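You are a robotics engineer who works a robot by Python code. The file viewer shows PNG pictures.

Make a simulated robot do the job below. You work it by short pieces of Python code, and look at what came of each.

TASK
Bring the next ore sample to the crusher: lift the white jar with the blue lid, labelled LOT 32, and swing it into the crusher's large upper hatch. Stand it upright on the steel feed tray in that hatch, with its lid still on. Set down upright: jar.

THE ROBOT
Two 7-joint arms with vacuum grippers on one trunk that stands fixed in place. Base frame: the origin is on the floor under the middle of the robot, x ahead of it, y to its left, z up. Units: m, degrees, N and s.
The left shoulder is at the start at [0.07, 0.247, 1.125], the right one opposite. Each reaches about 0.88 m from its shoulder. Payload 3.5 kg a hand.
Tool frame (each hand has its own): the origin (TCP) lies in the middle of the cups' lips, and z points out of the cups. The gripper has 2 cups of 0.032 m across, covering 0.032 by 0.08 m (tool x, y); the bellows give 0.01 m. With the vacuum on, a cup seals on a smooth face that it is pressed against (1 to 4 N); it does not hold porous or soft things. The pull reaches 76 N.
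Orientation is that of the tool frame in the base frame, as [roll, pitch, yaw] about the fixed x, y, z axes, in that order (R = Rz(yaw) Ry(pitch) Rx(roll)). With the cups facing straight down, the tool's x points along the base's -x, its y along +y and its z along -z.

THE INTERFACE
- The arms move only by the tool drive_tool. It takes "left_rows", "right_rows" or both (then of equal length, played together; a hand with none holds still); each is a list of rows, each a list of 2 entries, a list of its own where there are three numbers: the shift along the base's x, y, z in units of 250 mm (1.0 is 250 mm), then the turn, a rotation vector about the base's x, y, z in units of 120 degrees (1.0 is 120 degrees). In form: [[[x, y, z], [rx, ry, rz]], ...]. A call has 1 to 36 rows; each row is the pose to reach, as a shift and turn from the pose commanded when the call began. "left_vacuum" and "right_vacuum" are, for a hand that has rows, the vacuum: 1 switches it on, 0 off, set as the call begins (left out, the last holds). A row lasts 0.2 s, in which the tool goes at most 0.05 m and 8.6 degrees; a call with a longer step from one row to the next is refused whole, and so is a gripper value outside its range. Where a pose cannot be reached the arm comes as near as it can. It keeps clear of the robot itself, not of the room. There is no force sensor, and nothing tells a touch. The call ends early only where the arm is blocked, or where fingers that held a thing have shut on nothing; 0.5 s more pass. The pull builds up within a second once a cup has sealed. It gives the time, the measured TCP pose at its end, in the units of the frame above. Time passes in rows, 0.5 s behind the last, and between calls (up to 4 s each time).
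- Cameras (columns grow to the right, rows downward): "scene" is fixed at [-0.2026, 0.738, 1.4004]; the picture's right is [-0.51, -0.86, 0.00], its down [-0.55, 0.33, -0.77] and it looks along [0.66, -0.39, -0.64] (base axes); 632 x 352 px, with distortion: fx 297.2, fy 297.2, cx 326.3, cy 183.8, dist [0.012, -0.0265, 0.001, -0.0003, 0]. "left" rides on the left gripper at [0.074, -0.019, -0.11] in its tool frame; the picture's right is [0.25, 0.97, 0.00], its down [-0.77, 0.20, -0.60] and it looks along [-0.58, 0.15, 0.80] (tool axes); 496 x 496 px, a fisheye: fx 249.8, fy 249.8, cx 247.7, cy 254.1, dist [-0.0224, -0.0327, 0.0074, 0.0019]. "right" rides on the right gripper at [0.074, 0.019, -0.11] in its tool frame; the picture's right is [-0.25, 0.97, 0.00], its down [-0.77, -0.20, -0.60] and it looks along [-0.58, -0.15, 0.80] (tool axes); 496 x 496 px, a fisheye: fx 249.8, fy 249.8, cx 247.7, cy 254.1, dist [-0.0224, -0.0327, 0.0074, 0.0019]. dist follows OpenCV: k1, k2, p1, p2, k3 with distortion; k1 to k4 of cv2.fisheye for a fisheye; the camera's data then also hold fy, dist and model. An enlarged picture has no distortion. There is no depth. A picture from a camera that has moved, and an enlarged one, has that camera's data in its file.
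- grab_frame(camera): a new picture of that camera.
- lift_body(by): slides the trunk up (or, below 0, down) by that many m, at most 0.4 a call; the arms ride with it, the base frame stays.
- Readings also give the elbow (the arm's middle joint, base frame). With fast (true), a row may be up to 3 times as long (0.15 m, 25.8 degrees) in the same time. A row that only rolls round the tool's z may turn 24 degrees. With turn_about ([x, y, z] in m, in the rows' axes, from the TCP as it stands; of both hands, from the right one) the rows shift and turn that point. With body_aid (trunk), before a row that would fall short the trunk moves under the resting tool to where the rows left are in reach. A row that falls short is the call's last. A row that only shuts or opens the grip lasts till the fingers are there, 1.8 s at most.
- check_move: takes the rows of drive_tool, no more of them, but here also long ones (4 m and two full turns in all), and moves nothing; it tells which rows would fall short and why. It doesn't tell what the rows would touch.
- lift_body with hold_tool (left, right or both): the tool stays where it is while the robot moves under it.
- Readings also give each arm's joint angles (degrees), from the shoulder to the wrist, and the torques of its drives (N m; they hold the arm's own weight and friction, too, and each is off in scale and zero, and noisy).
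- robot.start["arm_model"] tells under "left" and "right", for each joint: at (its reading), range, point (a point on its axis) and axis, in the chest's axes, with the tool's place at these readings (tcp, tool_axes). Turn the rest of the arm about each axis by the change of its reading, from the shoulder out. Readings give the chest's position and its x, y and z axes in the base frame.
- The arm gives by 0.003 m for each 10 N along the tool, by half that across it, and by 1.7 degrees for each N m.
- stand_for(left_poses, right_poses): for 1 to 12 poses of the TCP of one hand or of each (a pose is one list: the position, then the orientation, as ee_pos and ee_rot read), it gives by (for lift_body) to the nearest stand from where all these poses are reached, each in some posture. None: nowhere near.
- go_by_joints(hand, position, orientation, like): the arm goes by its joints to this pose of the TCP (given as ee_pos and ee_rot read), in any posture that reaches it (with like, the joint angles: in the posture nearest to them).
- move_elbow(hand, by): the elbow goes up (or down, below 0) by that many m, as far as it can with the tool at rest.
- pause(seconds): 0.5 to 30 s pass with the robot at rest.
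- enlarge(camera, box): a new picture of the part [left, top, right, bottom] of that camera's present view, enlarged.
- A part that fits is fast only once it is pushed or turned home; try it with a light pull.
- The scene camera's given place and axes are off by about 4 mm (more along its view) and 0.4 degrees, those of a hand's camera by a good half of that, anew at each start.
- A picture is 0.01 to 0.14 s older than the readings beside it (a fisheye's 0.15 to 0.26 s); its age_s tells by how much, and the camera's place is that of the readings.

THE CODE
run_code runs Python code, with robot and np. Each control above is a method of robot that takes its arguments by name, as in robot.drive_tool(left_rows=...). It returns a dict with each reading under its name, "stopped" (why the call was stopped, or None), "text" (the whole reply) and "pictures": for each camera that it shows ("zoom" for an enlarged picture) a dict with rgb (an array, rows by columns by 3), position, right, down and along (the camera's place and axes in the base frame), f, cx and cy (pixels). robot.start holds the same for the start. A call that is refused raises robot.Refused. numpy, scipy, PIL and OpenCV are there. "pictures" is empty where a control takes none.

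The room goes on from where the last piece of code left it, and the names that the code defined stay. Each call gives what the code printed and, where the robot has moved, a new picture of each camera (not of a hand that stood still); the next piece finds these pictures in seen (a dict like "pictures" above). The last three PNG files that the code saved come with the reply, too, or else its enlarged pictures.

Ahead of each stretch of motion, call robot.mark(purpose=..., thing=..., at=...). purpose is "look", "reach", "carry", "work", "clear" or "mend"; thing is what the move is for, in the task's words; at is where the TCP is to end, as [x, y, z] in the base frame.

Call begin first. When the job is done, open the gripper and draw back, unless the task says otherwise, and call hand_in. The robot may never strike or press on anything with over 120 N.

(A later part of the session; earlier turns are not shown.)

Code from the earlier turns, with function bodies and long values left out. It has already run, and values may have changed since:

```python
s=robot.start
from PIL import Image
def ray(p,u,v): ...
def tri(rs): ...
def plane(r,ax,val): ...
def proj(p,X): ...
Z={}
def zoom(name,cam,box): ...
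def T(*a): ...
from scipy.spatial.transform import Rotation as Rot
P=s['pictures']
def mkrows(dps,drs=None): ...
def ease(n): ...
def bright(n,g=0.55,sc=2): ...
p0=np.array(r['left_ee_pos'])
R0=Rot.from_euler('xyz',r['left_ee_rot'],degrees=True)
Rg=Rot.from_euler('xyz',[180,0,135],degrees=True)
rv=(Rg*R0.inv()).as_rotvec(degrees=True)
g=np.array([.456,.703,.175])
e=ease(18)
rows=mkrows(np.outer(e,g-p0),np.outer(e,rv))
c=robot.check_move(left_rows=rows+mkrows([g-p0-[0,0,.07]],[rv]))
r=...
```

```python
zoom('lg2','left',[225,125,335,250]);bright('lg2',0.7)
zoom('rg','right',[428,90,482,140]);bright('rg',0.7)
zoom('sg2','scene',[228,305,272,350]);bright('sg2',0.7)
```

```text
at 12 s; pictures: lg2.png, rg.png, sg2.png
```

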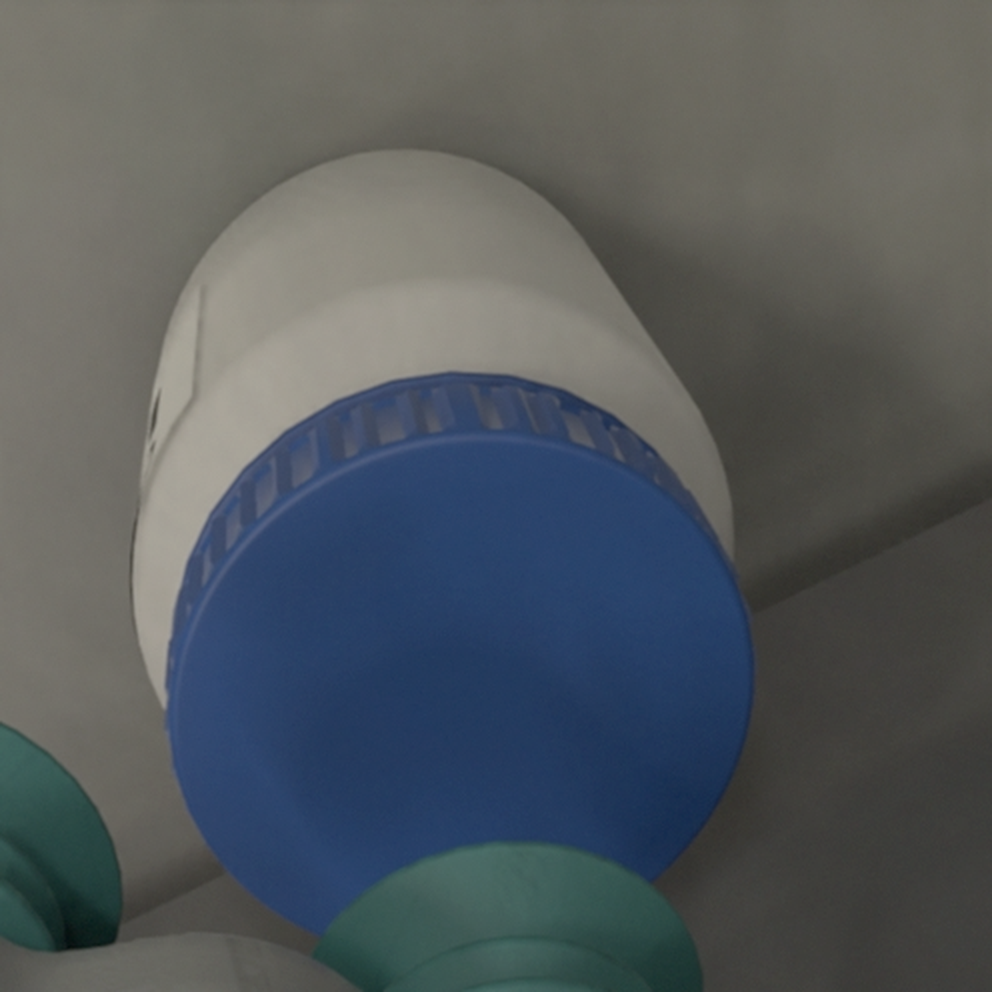

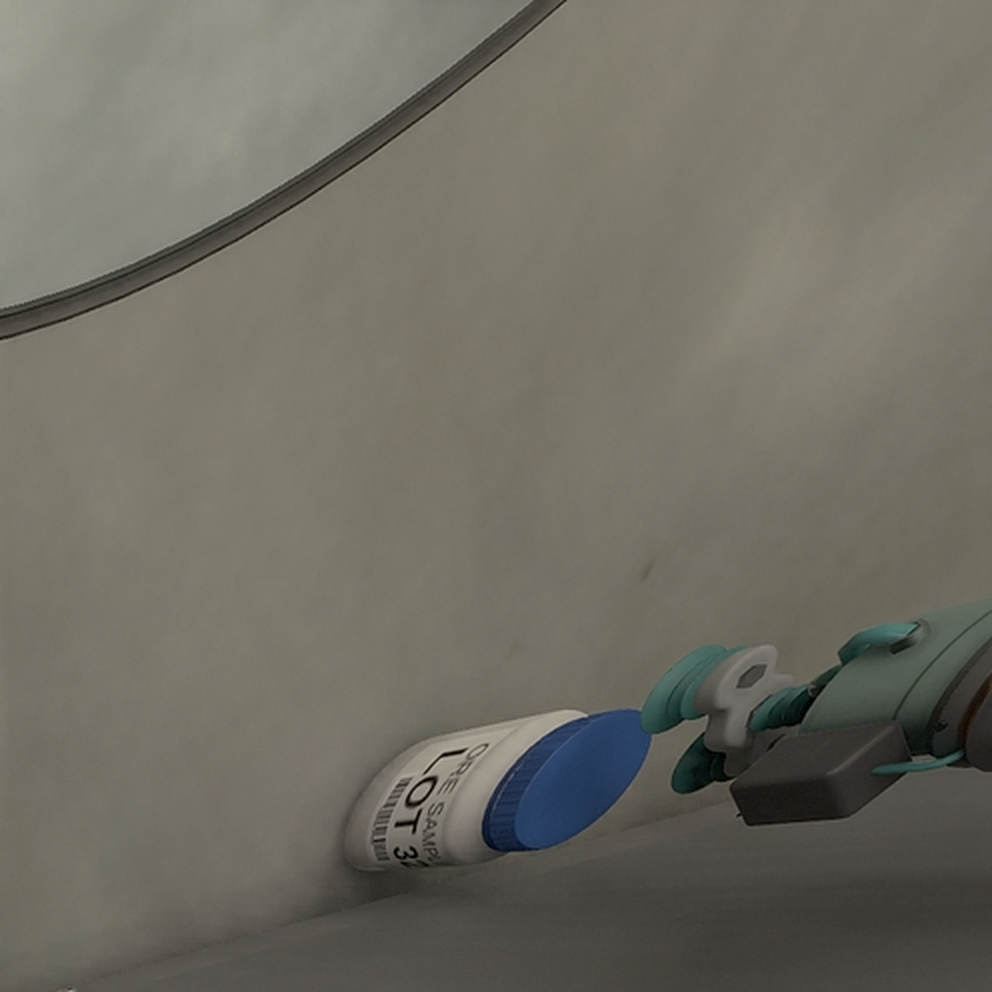

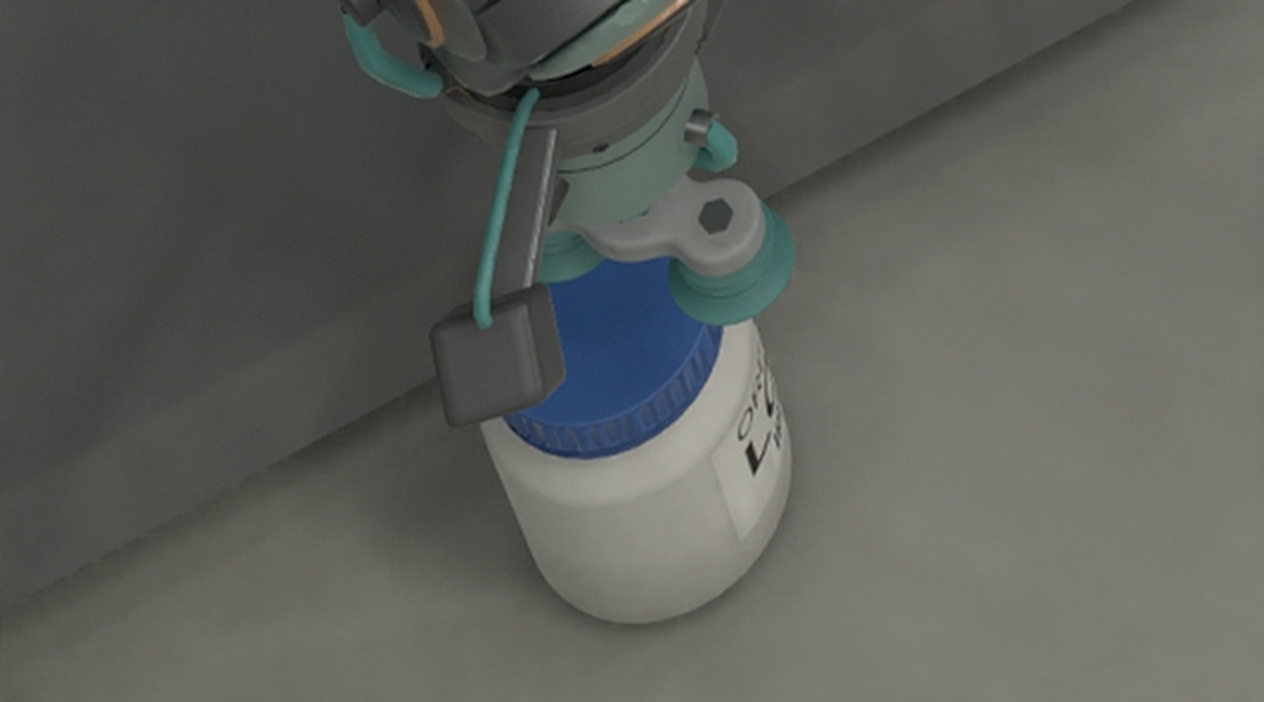

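```python
def circ(pts):
    pts=np.array(pts)[:,:2];A=np.c_[2*pts,np.ones(len(pts))];b=(pts**2).sum(1)
    x=np.linalg.lstsq(A,b,rcond=None)[0];rr=np.sqrt(x[2]+x[0]**2+x[1]**2)
    return x[:2].round(4),round(rr,4),round(float(np.std(np.linalg.norm(pts-x[:2],axis=1))),5)
lgp=np.array([(170,720),(184,630),(235,545),(320,473),(400,441),(480,431),(570,445),(660,487),(725,560),(753,660),(740,750),(700,830),(657,878),(318,932),(250,889),(195,820)])/2
rgp=np.array([(517,825),(525,790),(553,752),(590,722),(622,709),(648,742),(634,780),(600,818),(565,842),(535,849)])/2
sjp=np.array([(226,140),(240,90),(275,58),(310,50),(345,62),(364,100),(355,140),(325,175),(285,187),(245,175)])
for zz in (.105,.11,.115,.12,.125):
    print(zz,[circ([plane(ray(Z[n],*q),2,zz) for q in pp]) for n,pp in(('lg2',lgp),('rg',rgp),('sj2',sjp))])
bp=np.array([(205,257),(250,205),(320,163),(400,149),(480,162),(540,195),(580,238)])/2
for zz in (0,.004,.008): print('bottom',zz,circ([plane(ray(Z['lg2'],*q),2,zz) for q in bp]))
Rn=Rot.from_euler('xyz',r['left_ee_rot'],degrees=True).as_matrix();pn=np.array(r['left_ee_pos'])
print('cups',pn+.024*Rn[:,1],pn-.024*Rn[:,1])
cp=np.array([(316,950),(350,902),(420,858),(510,841),(590,851),(660,893),(700,960)])/2
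print('cup+ left cam',circ([plane(ray(Z['lg2'],*q),2,pn[2]) for q in cp]))
cp=np.array([(17,275),(25,242),(50,221),(80,216),(115,227),(140,250),(149,275)])
print('cup- left cam',circ([plane(ray(Z['lg'],*q),2,pn[2]) for q in cp]))
cp=np.array([(668,280),(680,312),(715,324),(760,310),(790,272),(793,238),(770,207)])/2
print('cup- scene',circ([plane(ray(Z['sg2'],*q),2,pn[2]) for q in cp]))
cp=np.array([(642,720),(648,695),(670,668),(695,650),(718,644),(652,734)])/2
print('cup- right',circ([plane(ray(Z['rg'],*q),2,pn[2]) for q in cp]))
```

```text
0.105 [(array([0.4816, 0.7215]), np.float64(0.0338), 0.00013), (array([0.4754, 0.7371]), np.float64(0.0328), 0.00078), (array([0.4821, 0.7253]), np.float64(0.032), 0.00026)]
0.11 [(array([0.479 , 0.7222]), np.float64(0.0328), 0.00013), (array([0.4746, 0.7315]), np.float64(0.0325), 0.00078), (array([0.4795, 0.7253]), np.float64(0.0319), 0.00026)]
0.115 [(array([0.4764, 0.7229]), np.float64(0.0319), 0.00012), (array([0.4738, 0.726 ]), np.float64(0.0322), 0.00077), (array([0.4769, 0.7254]), np.float64(0.0317), 0.00026)]
0.12 [(array([0.4738, 0.7235]), np.float64(0.0309), 0.00012), (array([0.4729, 0.7205]), np.float64(0.0319), 0.00076), (array([0.4742, 0.7254]), np.float64(0.0316), 0.00026)]
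0.125 [(array([0.4713, 0.7242]), np.float64(0.03), 0.00012), (array([0.4721, 0.715 ]), np.float64(0.0317), 0.00076), (array([0.4716, 0.7254]), np.float64(0.0315), 0.00026)]
bottom 0 (array([0.4771, 0.723 ]), np.float64(0.0377), 9e-05)
bottom 0.004 (array([0.4759, 0.7233]), np.float64(0.0372), 9e-05)
bottom 0.008 (array([0.4747, 0.7236]), np.float64(0.0367), 9e-05)
cups [0.47364081 0.72350005 0.17401622] [0.43975919 0.68949995 0.17418378]
cup+ left cam (array([0.471 , 0.7222]), np.float64(0.0162), 9e-05)
cup- left cam (array([0.4377, 0.688 ]), np.float64(0.0164), 0.00015)
cup- scene (array([0.4391, 0.6917]), np.float64(0.0166), 0.00027)
cup- right (array([0.4348, 0.6908]), np.float64(0.0164), 0.00039)
at 12 s; pictures: none, as the robot has not moved
```

```python
robot.mark(purpose='reach',thing='blue lid of the white jar LOT 32',at=[0.461,0.707,0.112])
tq_free=np.array(r['left_joint torques'])
e=ease(8);exy=np.minimum(1,e*1.6)
d=np.c_[exy*0.004,exy*0.0003,-e*0.0625]
d=np.vstack([d,d[-1],d[-1]])
r=robot.drive_tool(left_rows=mkrows(d),left_vacuum=1);print(r['text'])
zoom('lg3','left',[160,130,370,340]);bright('lg3',0.7)
zoom('rg3','right',[432,96,478,136]);bright('rg3',0.7)
```

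```text
clock: 14.8
left_ee_pos: [0.4615, 0.706, 0.1157]
left_ee_rot: [178.8, 0.1, 135.3]
left_joint angles: [92.2, 40.0, -37.0, 50.1, -43.5, -31.2, -58.6]
left_joint torques: [1.43, -0.35, 0.89, 2.29, 0.72, 0.63, 0.11]
left_elbow: [0.3304, 0.4889, 0.5087]
right_ee_pos: [0.4536, 0.0656, 0.5876]
right_ee_rot: [179.9, 0.0, 180.0]
right_joint angles: [151.2, -10.5, 61.9, 76.5, 65.8, -66.8, -3.8]
right_joint torques: [13.72, 8.82, 2.86, -6.08, 0.02, 0.02, 0.06]
right_elbow: [0.2466, -0.1566, 0.8198]
left joints allow a turn about the tool's z of: [160.0, -340.0]
trunk travel left (down, up): [-0.021, 0.819]
chest position: [0.007, -0.0014, 0.5281]
chest axes: [[0.9999, 0.0, -0.0119], [0.0, 1.0, 0.0019], [0.0119, -0.0019, 0.9999]]
at 15 s; pictures: scene, left, lg3.png, rg3.png
```

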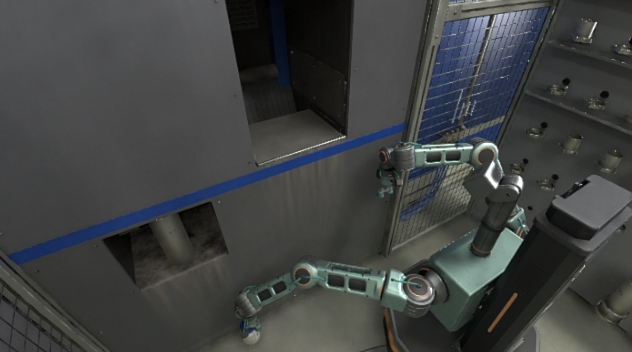

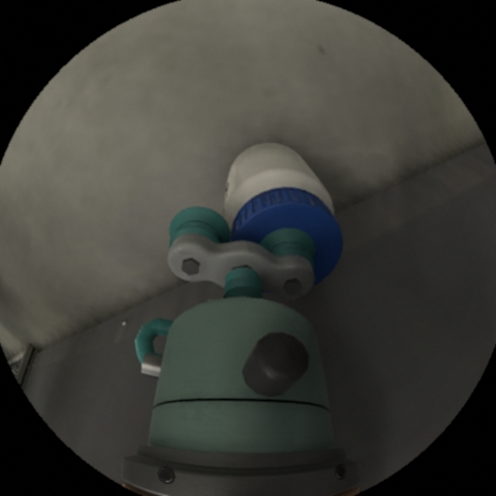

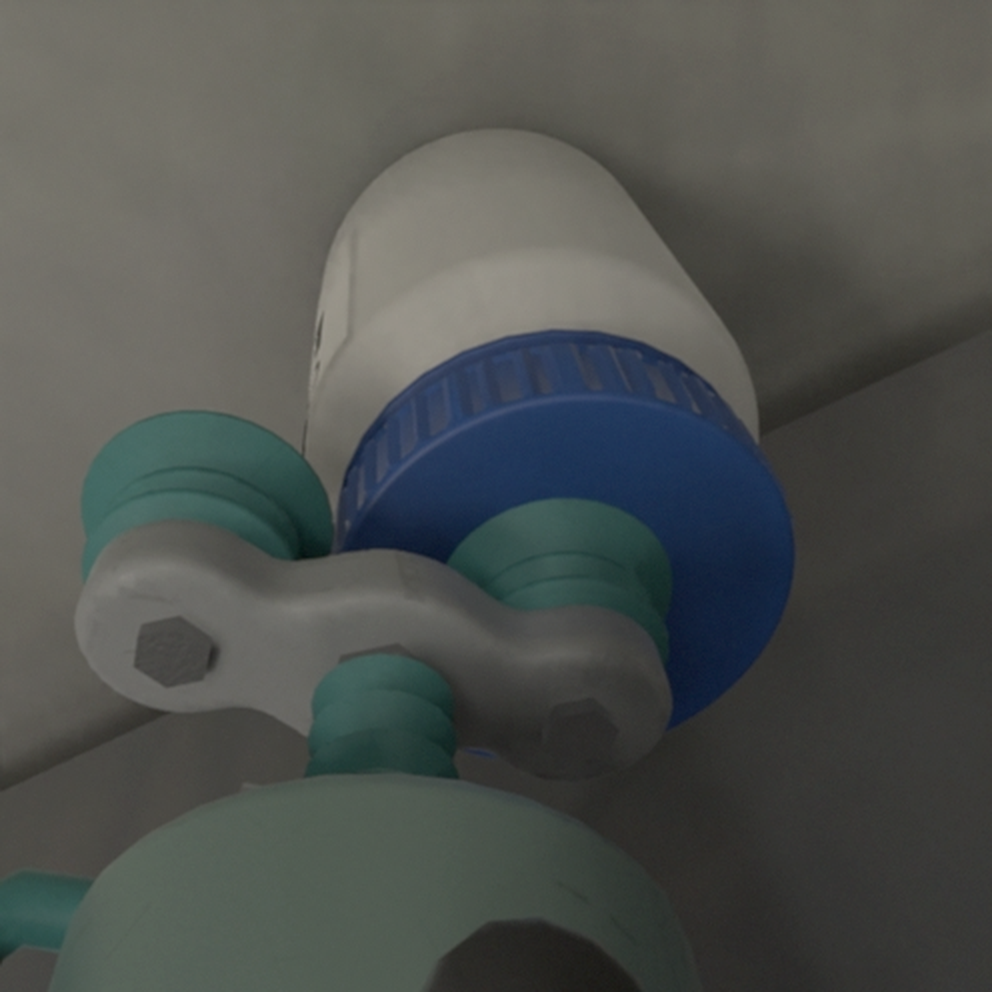

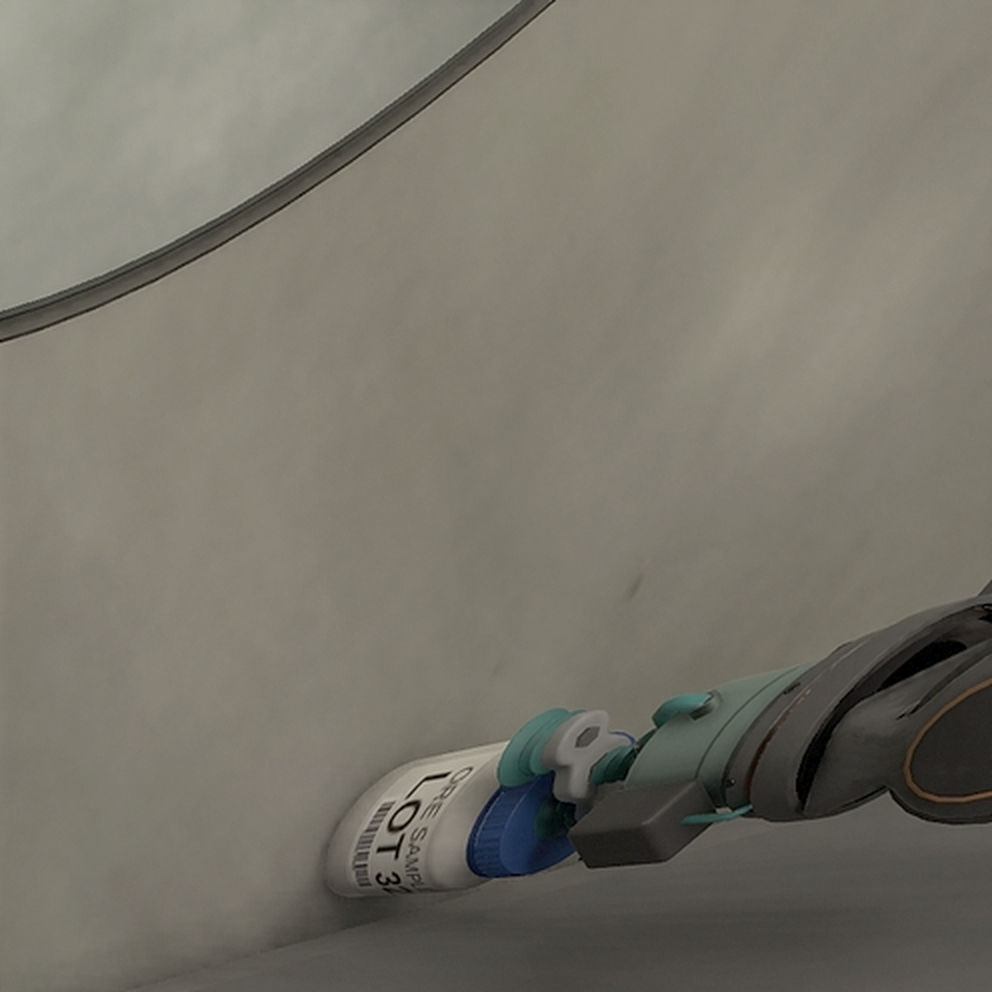

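```python
robot.mark(purpose='carry',thing='white jar LOT 32 to the steel feed tray in the upper hatch',at=[0.64,0.36,0.975])
e=ease(6)
d=np.c_[-0.006*e**2,-0.008*e**2,0.04*e]
r=robot.drive_tool(left_rows=mkrows(d),left_vacuum=1);print(r['text'])
zoom('lg4','left',[160,130,370,340]);bright('lg4',0.7)
zoom('rg4','right',[432,96,478,136]);bright('rg4',0.7)
```

```text
clock: 16.7
left_ee_pos: [0.4551, 0.6971, 0.1504]
left_ee_rot: [179.6, 0.2, 135.2]
left_joint angles: [99.8, 36.9, -43.6, 58.8, -45.4, -30.3, -60.2]
left_joint torques: [3.57, -0.04, 0.6, 1.09, 0.21, 0.08, 0.16]
left_elbow: [0.3428, 0.4782, 0.5509]
right_ee_pos: [0.4538, 0.0664, 0.5874]
right_ee_rot: [-180.0, 0.0, 180.0]
right_joint angles: [151.3, -10.5, 61.9, 76.5, 65.8, -66.8, -3.7]
right_joint torques: [13.27, 8.61, 3.14, -6.14, 0.02, 0.0, -0.01]
right_elbow: [0.2466, -0.1566, 0.8198]
left joints allow a turn about the tool's z of: [150.0, -320.0]
trunk travel left (down, up): [-0.021, 0.819]
chest position: [0.0079, 0.0009, 0.5278]
chest axes: [[0.9999, 0.0, -0.013], [0.0, 1.0, 0.0004], [0.013, -0.0004, 0.9999]]
at 17 s; pictures: scene, left, lg4.png, rg4.png
```

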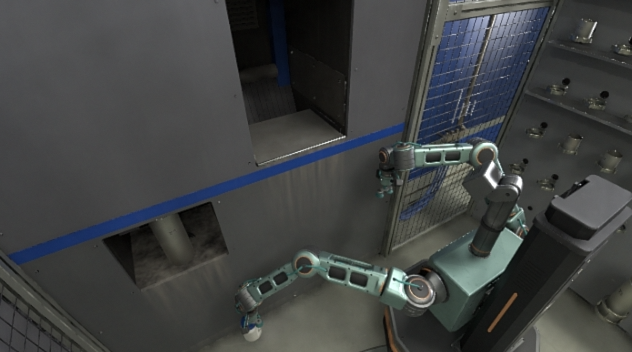

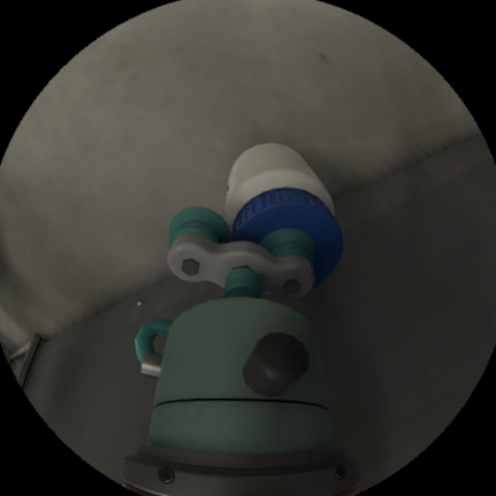

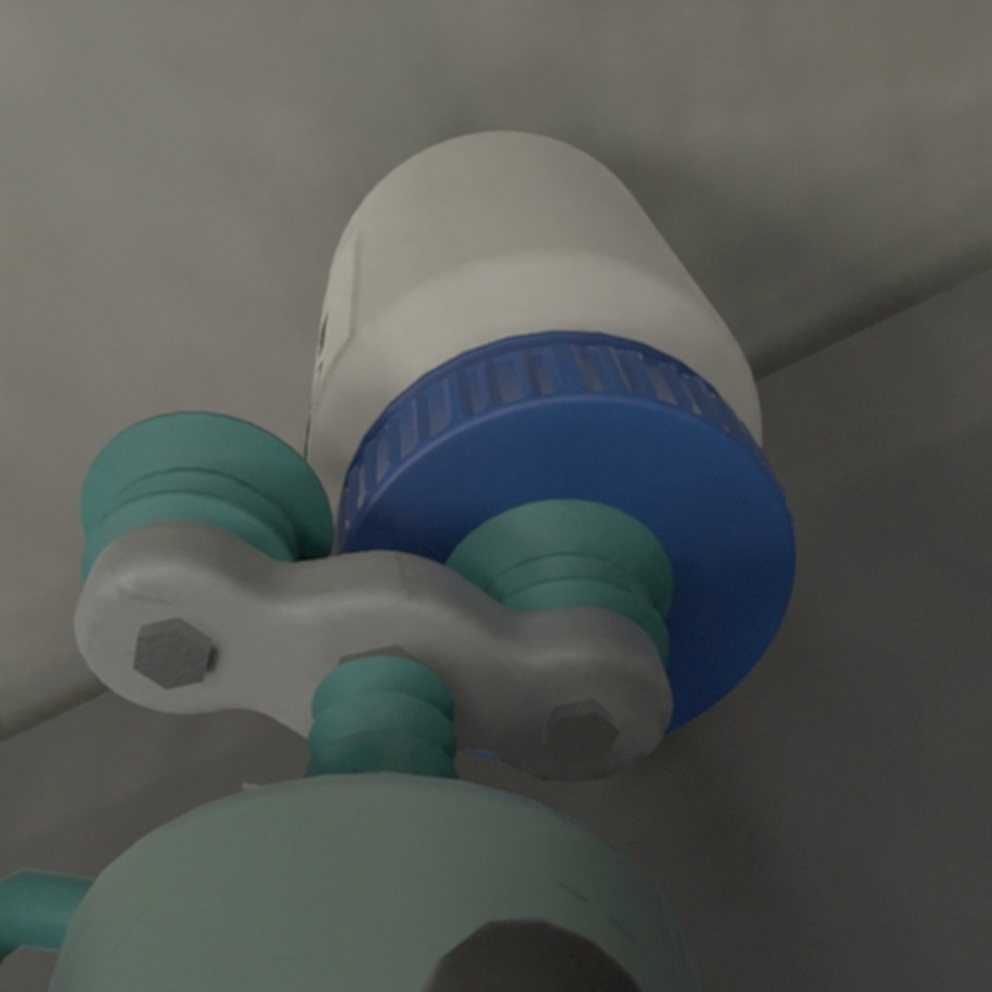

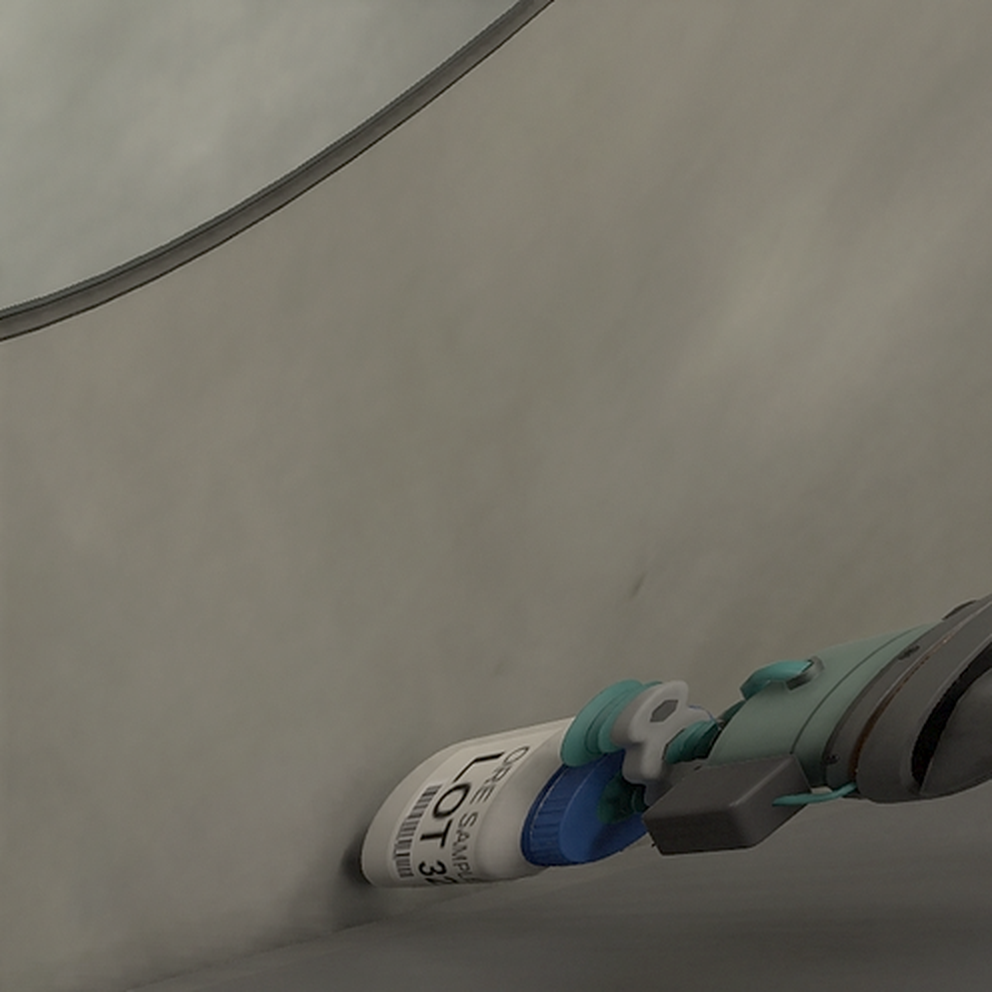

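```python
M=s['arm_model']['left']
def fk(q,cpos,cax):
    pts=np.array(M['point'],float);ax=np.array(M['axis'],float);tcp=np.array(M['tcp'],float)
    for i in range(7):
        Rr=Rot.from_rotvec(ax[i]/np.linalg.norm(ax[i])*np.radians(q[i]-M['at'][i]))
        o=pts[i].copy()
        if i<6:
            pts[i+1:]=Rr.apply(pts[i+1:]-o)+o;ax[i+1:]=Rr.apply(ax[i+1:])
        tcp=Rr.apply(tcp-o)+o
    C=np.array(cax);return pts@C+cpos,ax@C,tcp@C+cpos
pts,ax,tcp=fk(r['left_joint angles'],np.array(r['chest position']),r['chest axes'])
print(pts.round(3),ax.round(2),tcp)
J=np.array([np.cross(ax[i],tcp+0.024*Rn[:,1]-pts[i]) for i in range(7)]);print(J.round(3))
dt=np.array(r['left_joint torques'])-tq_free
f=np.linalg.lstsq(J,-dt,rcond=None)[0];print('ext force',f,J@f+dt)
zoom('sa','scene',[215,235,440,352]);bright('sa',0.7)
zoom('ra','right',[400,60,496,200]);bright('ra',0.7)
p0=np.array(r['left_ee_pos']);g=np.array([.42,.38,.61]);e=ease(26)
c=robot.check_move(left_rows=mkrows(np.vstack([np.outer(e,g-p0),g-p0+np.outer(ease(8),[.22,-.02,0]),g-p0+[.22,-.02,-.04]])));print(c['text'])
```

```text
[[0.063 0.175 0.526]
 [0.063 0.248 0.526]
 [0.148 0.312 0.54 ]
 [0.336 0.479 0.55 ]
 [0.404 0.687 0.412]
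 [0.443 0.698 0.346]
 [0.444 0.698 0.291]] [[ 0.   -1.   -0.  ]
 [-0.17 -0.    0.99]
 [-0.79 -0.6  -0.14]
 [-0.55  0.58  0.61]
 [ 0.82  0.23  0.52]
 [ 0.27 -0.96  0.  ]
 [-0.02 -0.    1.  ]] [0.4467407  0.6985066  0.15627238]
[[ 0.369 -0.     0.4  ]
 [-0.461  0.332 -0.08 ]
 [ 0.285 -0.346 -0.128]
 [-0.371 -0.138 -0.203]
 [-0.073  0.242  0.01 ]
 [ 0.183  0.051  0.025]
 [-0.017  0.017 -0.   ]]
ext force [-2.76598999 -4.21235737 32.6206692 ] [ 0.25000424  0.50371328  0.33689293  0.12070893 -0.21934124  0.39061538
 -0.04357203]
every row is in reach
at 17 s; pictures: scene, sa.png, ra.png
```

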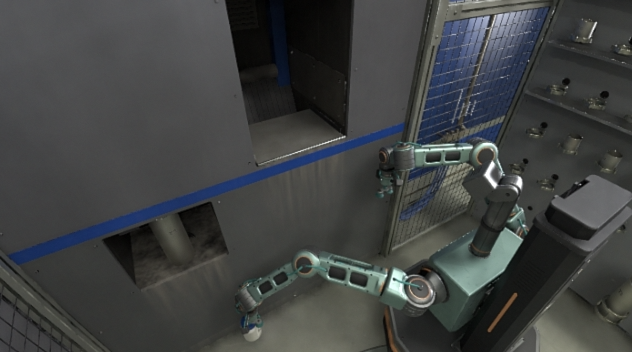

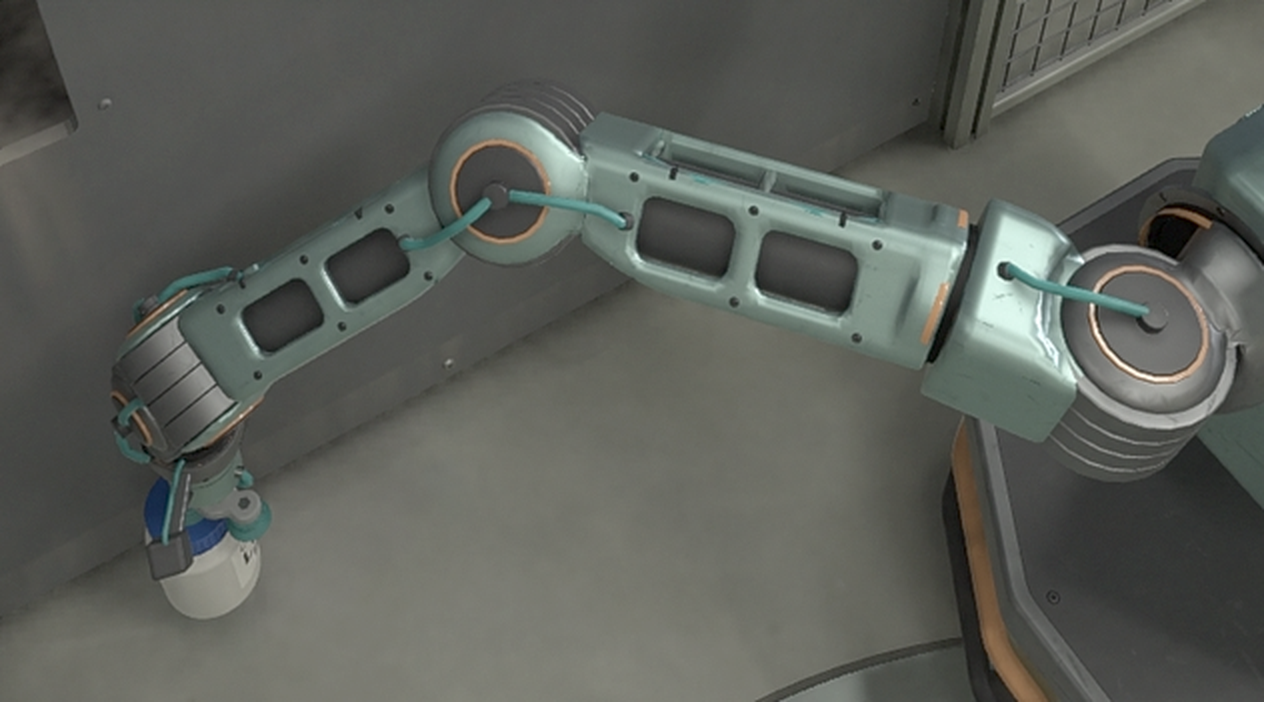

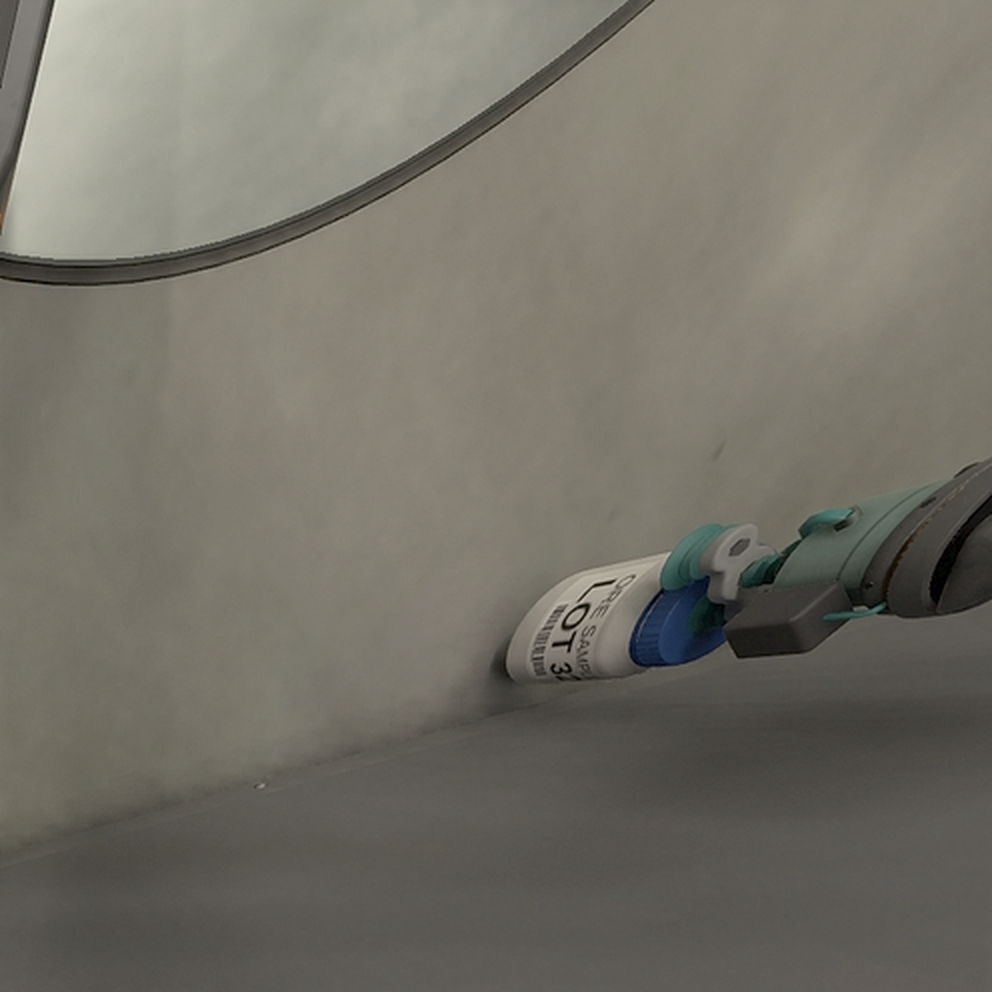

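```python
p0=np.array(r['left_ee_pos']);g=np.array([.43,.375,.604]);e=ease(24)
r=robot.drive_tool(left_rows=mkrows(np.outer(e,g-p0)),left_vacuum=1);print(r['text'])
fr=robot.grab_frame(camera='left')['pictures']['left']['rgb'].astype(int)
held=lambda fr:(fr[212:224,275:305,2].mean()-fr[212:224,275:305,0].mean()>25) and fr[155:180,255:285].mean()>70
print(fr[212:224,275:305].mean((0,1)),fr[155:180,255:285].mean((0,1)),held(fr))
if r['stopped'] is None and held(fr):
    r=robot.lift_body(by=0.4);print(r['text'])
    zoom('lg5','left',[160,130,370,340]);bright('lg5',0.7)
    zoom('rg5','right',[350,130,490,290]);bright('rg5',0.7)
    zoom('sg5','scene',[240,80,380,190]);bright('sg5',0.7)
```

```text
clock: 22.0
left_ee_pos: [0.4299, 0.3745, 0.6043]
left_ee_rot: [179.9, 0.0, 135.2]
left_joint angles: [159.6, -15.4, -56.7, 101.8, -68.3, -62.0, -33.0]
left_joint torques: [-1.27, 4.15, 1.16, 2.93, 0.27, -0.04, 0.07]
left_elbow: [0.208, 0.1744, 0.8465]
right_ee_pos: [0.454, 0.0669, 0.5874]
right_ee_rot: [-180.0, -0.1, 180.0]
right_joint angles: [151.2, -11.0, 61.5, 76.0, 65.8, -67.2, -4.0]
right_joint torques: [14.36, 9.08, 3.29, -5.32, 0.0, -0.01, 0.1]
right_elbow: [0.2478, -0.1542, 0.8192]
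left joints allow a turn about the tool's z of: [70.0, -210.0]
trunk travel left (down, up): [-0.021, 0.819]
chest position: [0.0064, -0.0011, 0.5263]
chest axes: [[0.9999, 0.0, -0.0113], [0.0, 1.0, 0.0032], [0.0113, -0.0032, 0.9999]]
[19.23611111 35.79444444 69.04444444] [135.30266667 130.51866667 119.264     ] True
clock: 27.2
left_ee_pos: [0.4284, 0.3721, 1.0073]
left_ee_rot: [179.9, 0.0, 135.3]
left_joint angles: [158.5, -14.3, -57.7, 101.6, -68.3, -61.5, -34.2]
left_joint torques: [-1.72, 3.46, 1.26, 2.91, 0.23, -0.12, 0.09]
left_elbow: [0.2136, 0.1856, 1.249]
right_ee_pos: [0.4539, 0.0647, 0.9873]
right_ee_rot: [179.9, 0.0, 180.0]
right_joint angles: [150.8, -12.7, 61.1, 74.5, 65.8, -67.8, -4.0]
right_joint torques: [13.64, 8.76, 2.86, -6.36, -0.11, -0.08, 0.0]
right_elbow: [0.2511, -0.1445, 1.2167]
trunk travel left (down, up): [-0.421, 0.419]
chest position: [0.0054, -0.0111, 0.928]
chest axes: [[1.0, 0.0001, -0.0058], [0.0, 0.9999, 0.0122], [0.0058, -0.0122, 0.9999]]
at 28 s; pictures: scene, right, left, lg5.png, rg5.png, sg5.png
```

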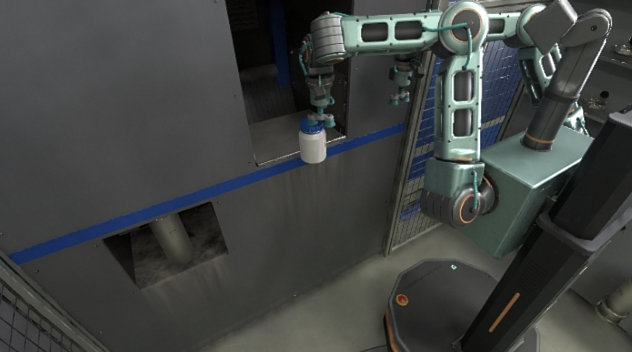

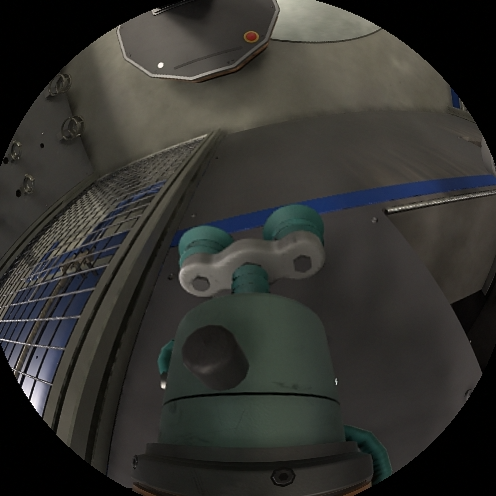

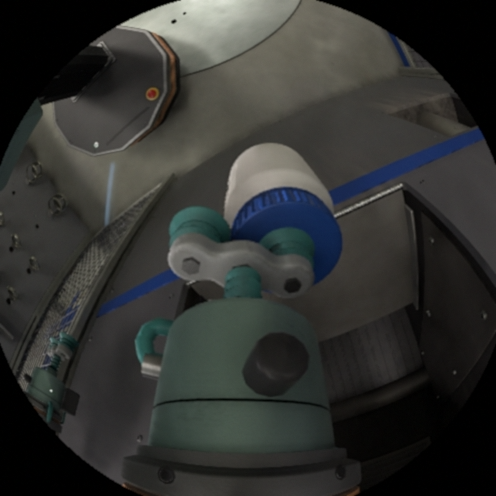

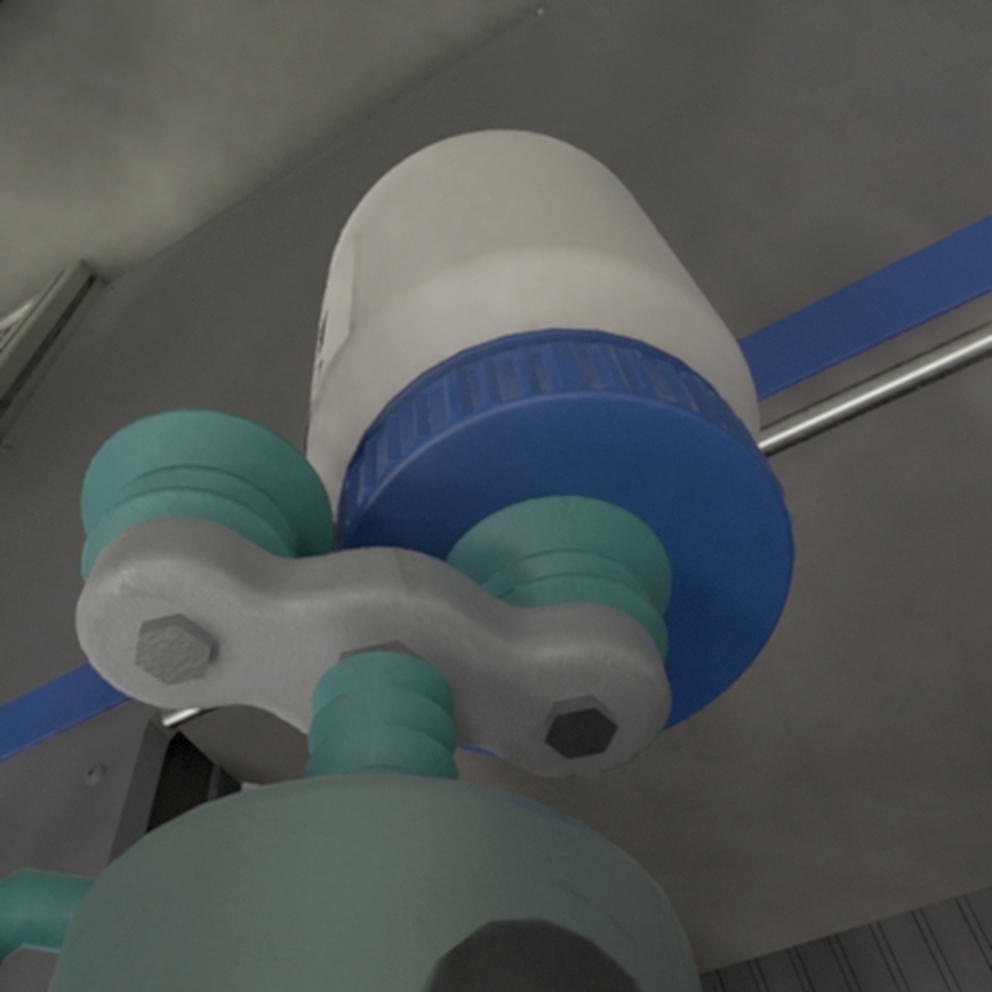

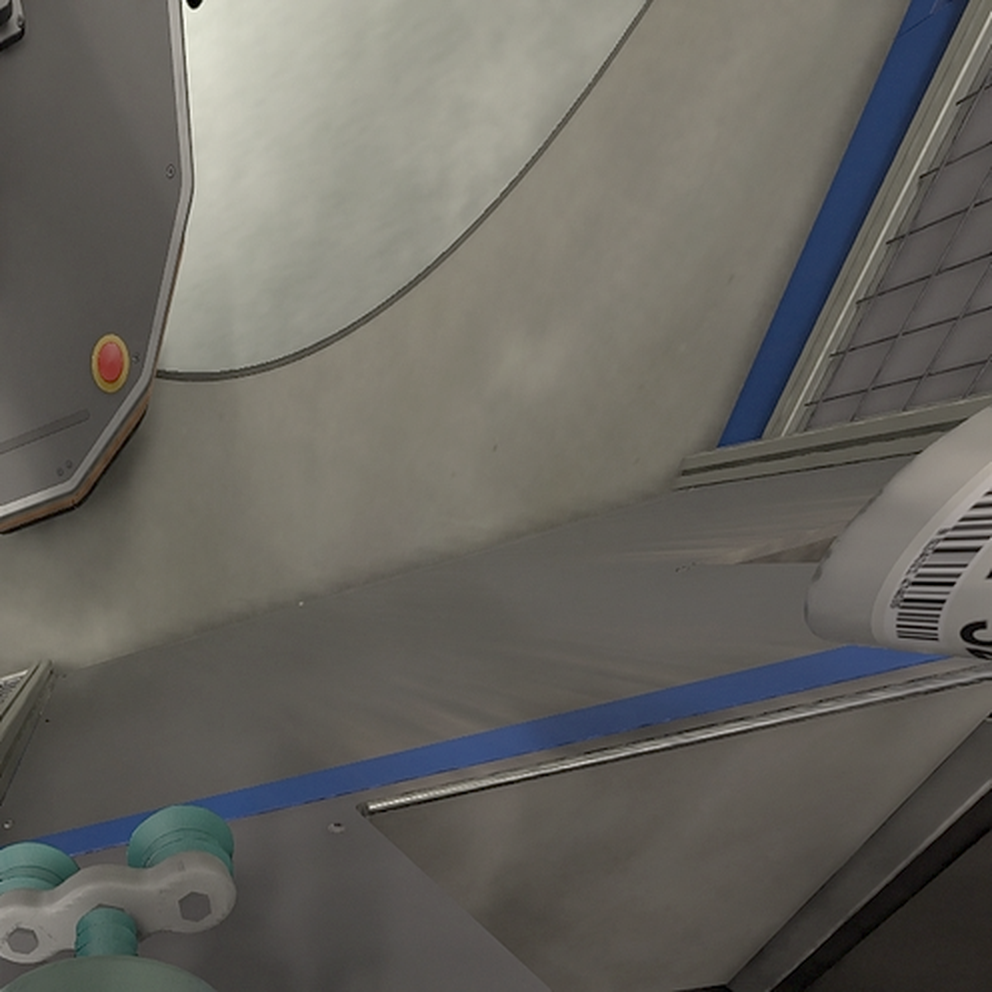

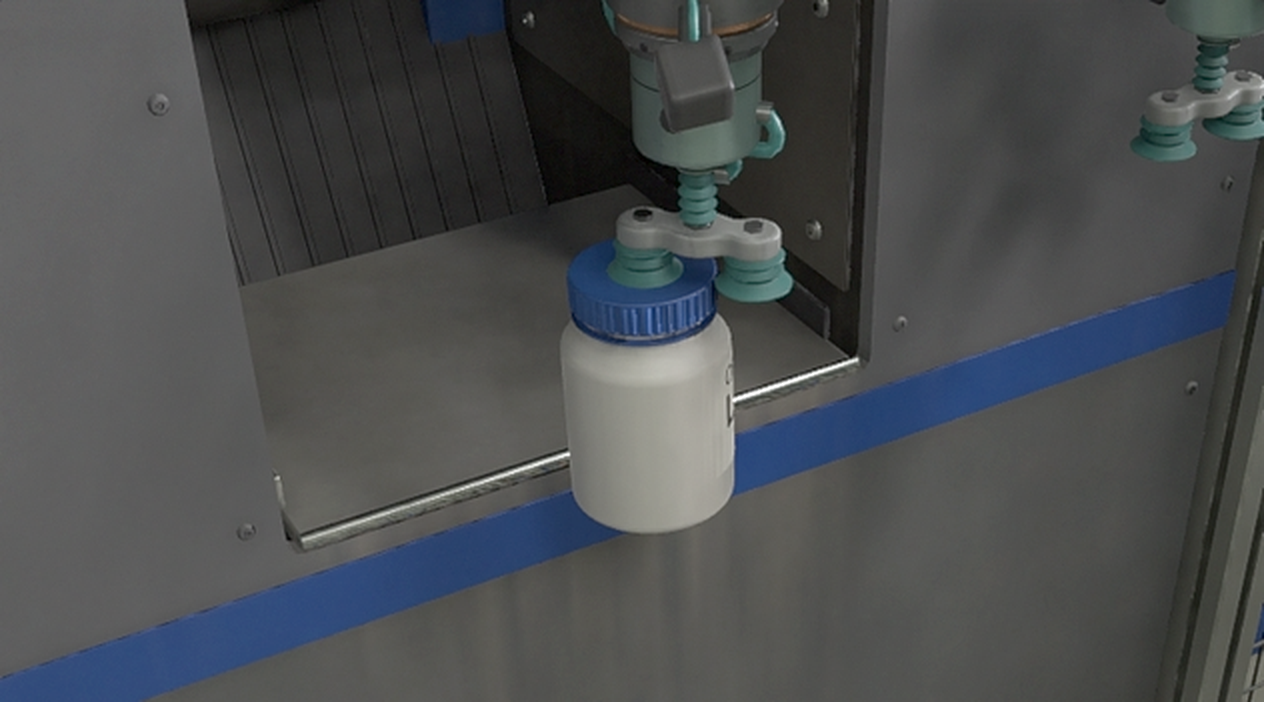

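```python
pts,ax,tcp=fk(r['left_joint angles'],np.array(r['chest position']),r['chest axes']);print(pts.round(3),tcp.round(3))
print('wrist top',plane(ray(seen['scene'],326,12),0,pts[4][0]+.02))
print('seen free from left cam at start',[plane(ray(P['left'],*q),0,.535).round(3) for q in((115,462),(90,448),(50,408))])
zoom('lt5','left',[330,160,470,330]);bright('lt5')
zoom('sw5','scene',[200,0,440,120]);bright('sw5',0.7)
bright('rt')
```

```text
[[0.061 0.163 0.928]
 [0.061 0.236 0.929]
 [0.098 0.208 1.026]
 [0.203 0.169 1.251]
 [0.343 0.385 1.236]
 [0.411 0.373 1.199]
 [0.412 0.373 1.144]] [0.414 0.373 1.009]
wrist top [0.36329031 0.40117305 1.28438638]
seen free from left cam at start [array([0.535, 0.401, 1.302]), array([0.535, 0.383, 1.299]), array([0.535, 0.346, 1.283])]
at 28 s; pictures: lt5.png, sw5.png, rt.png
```

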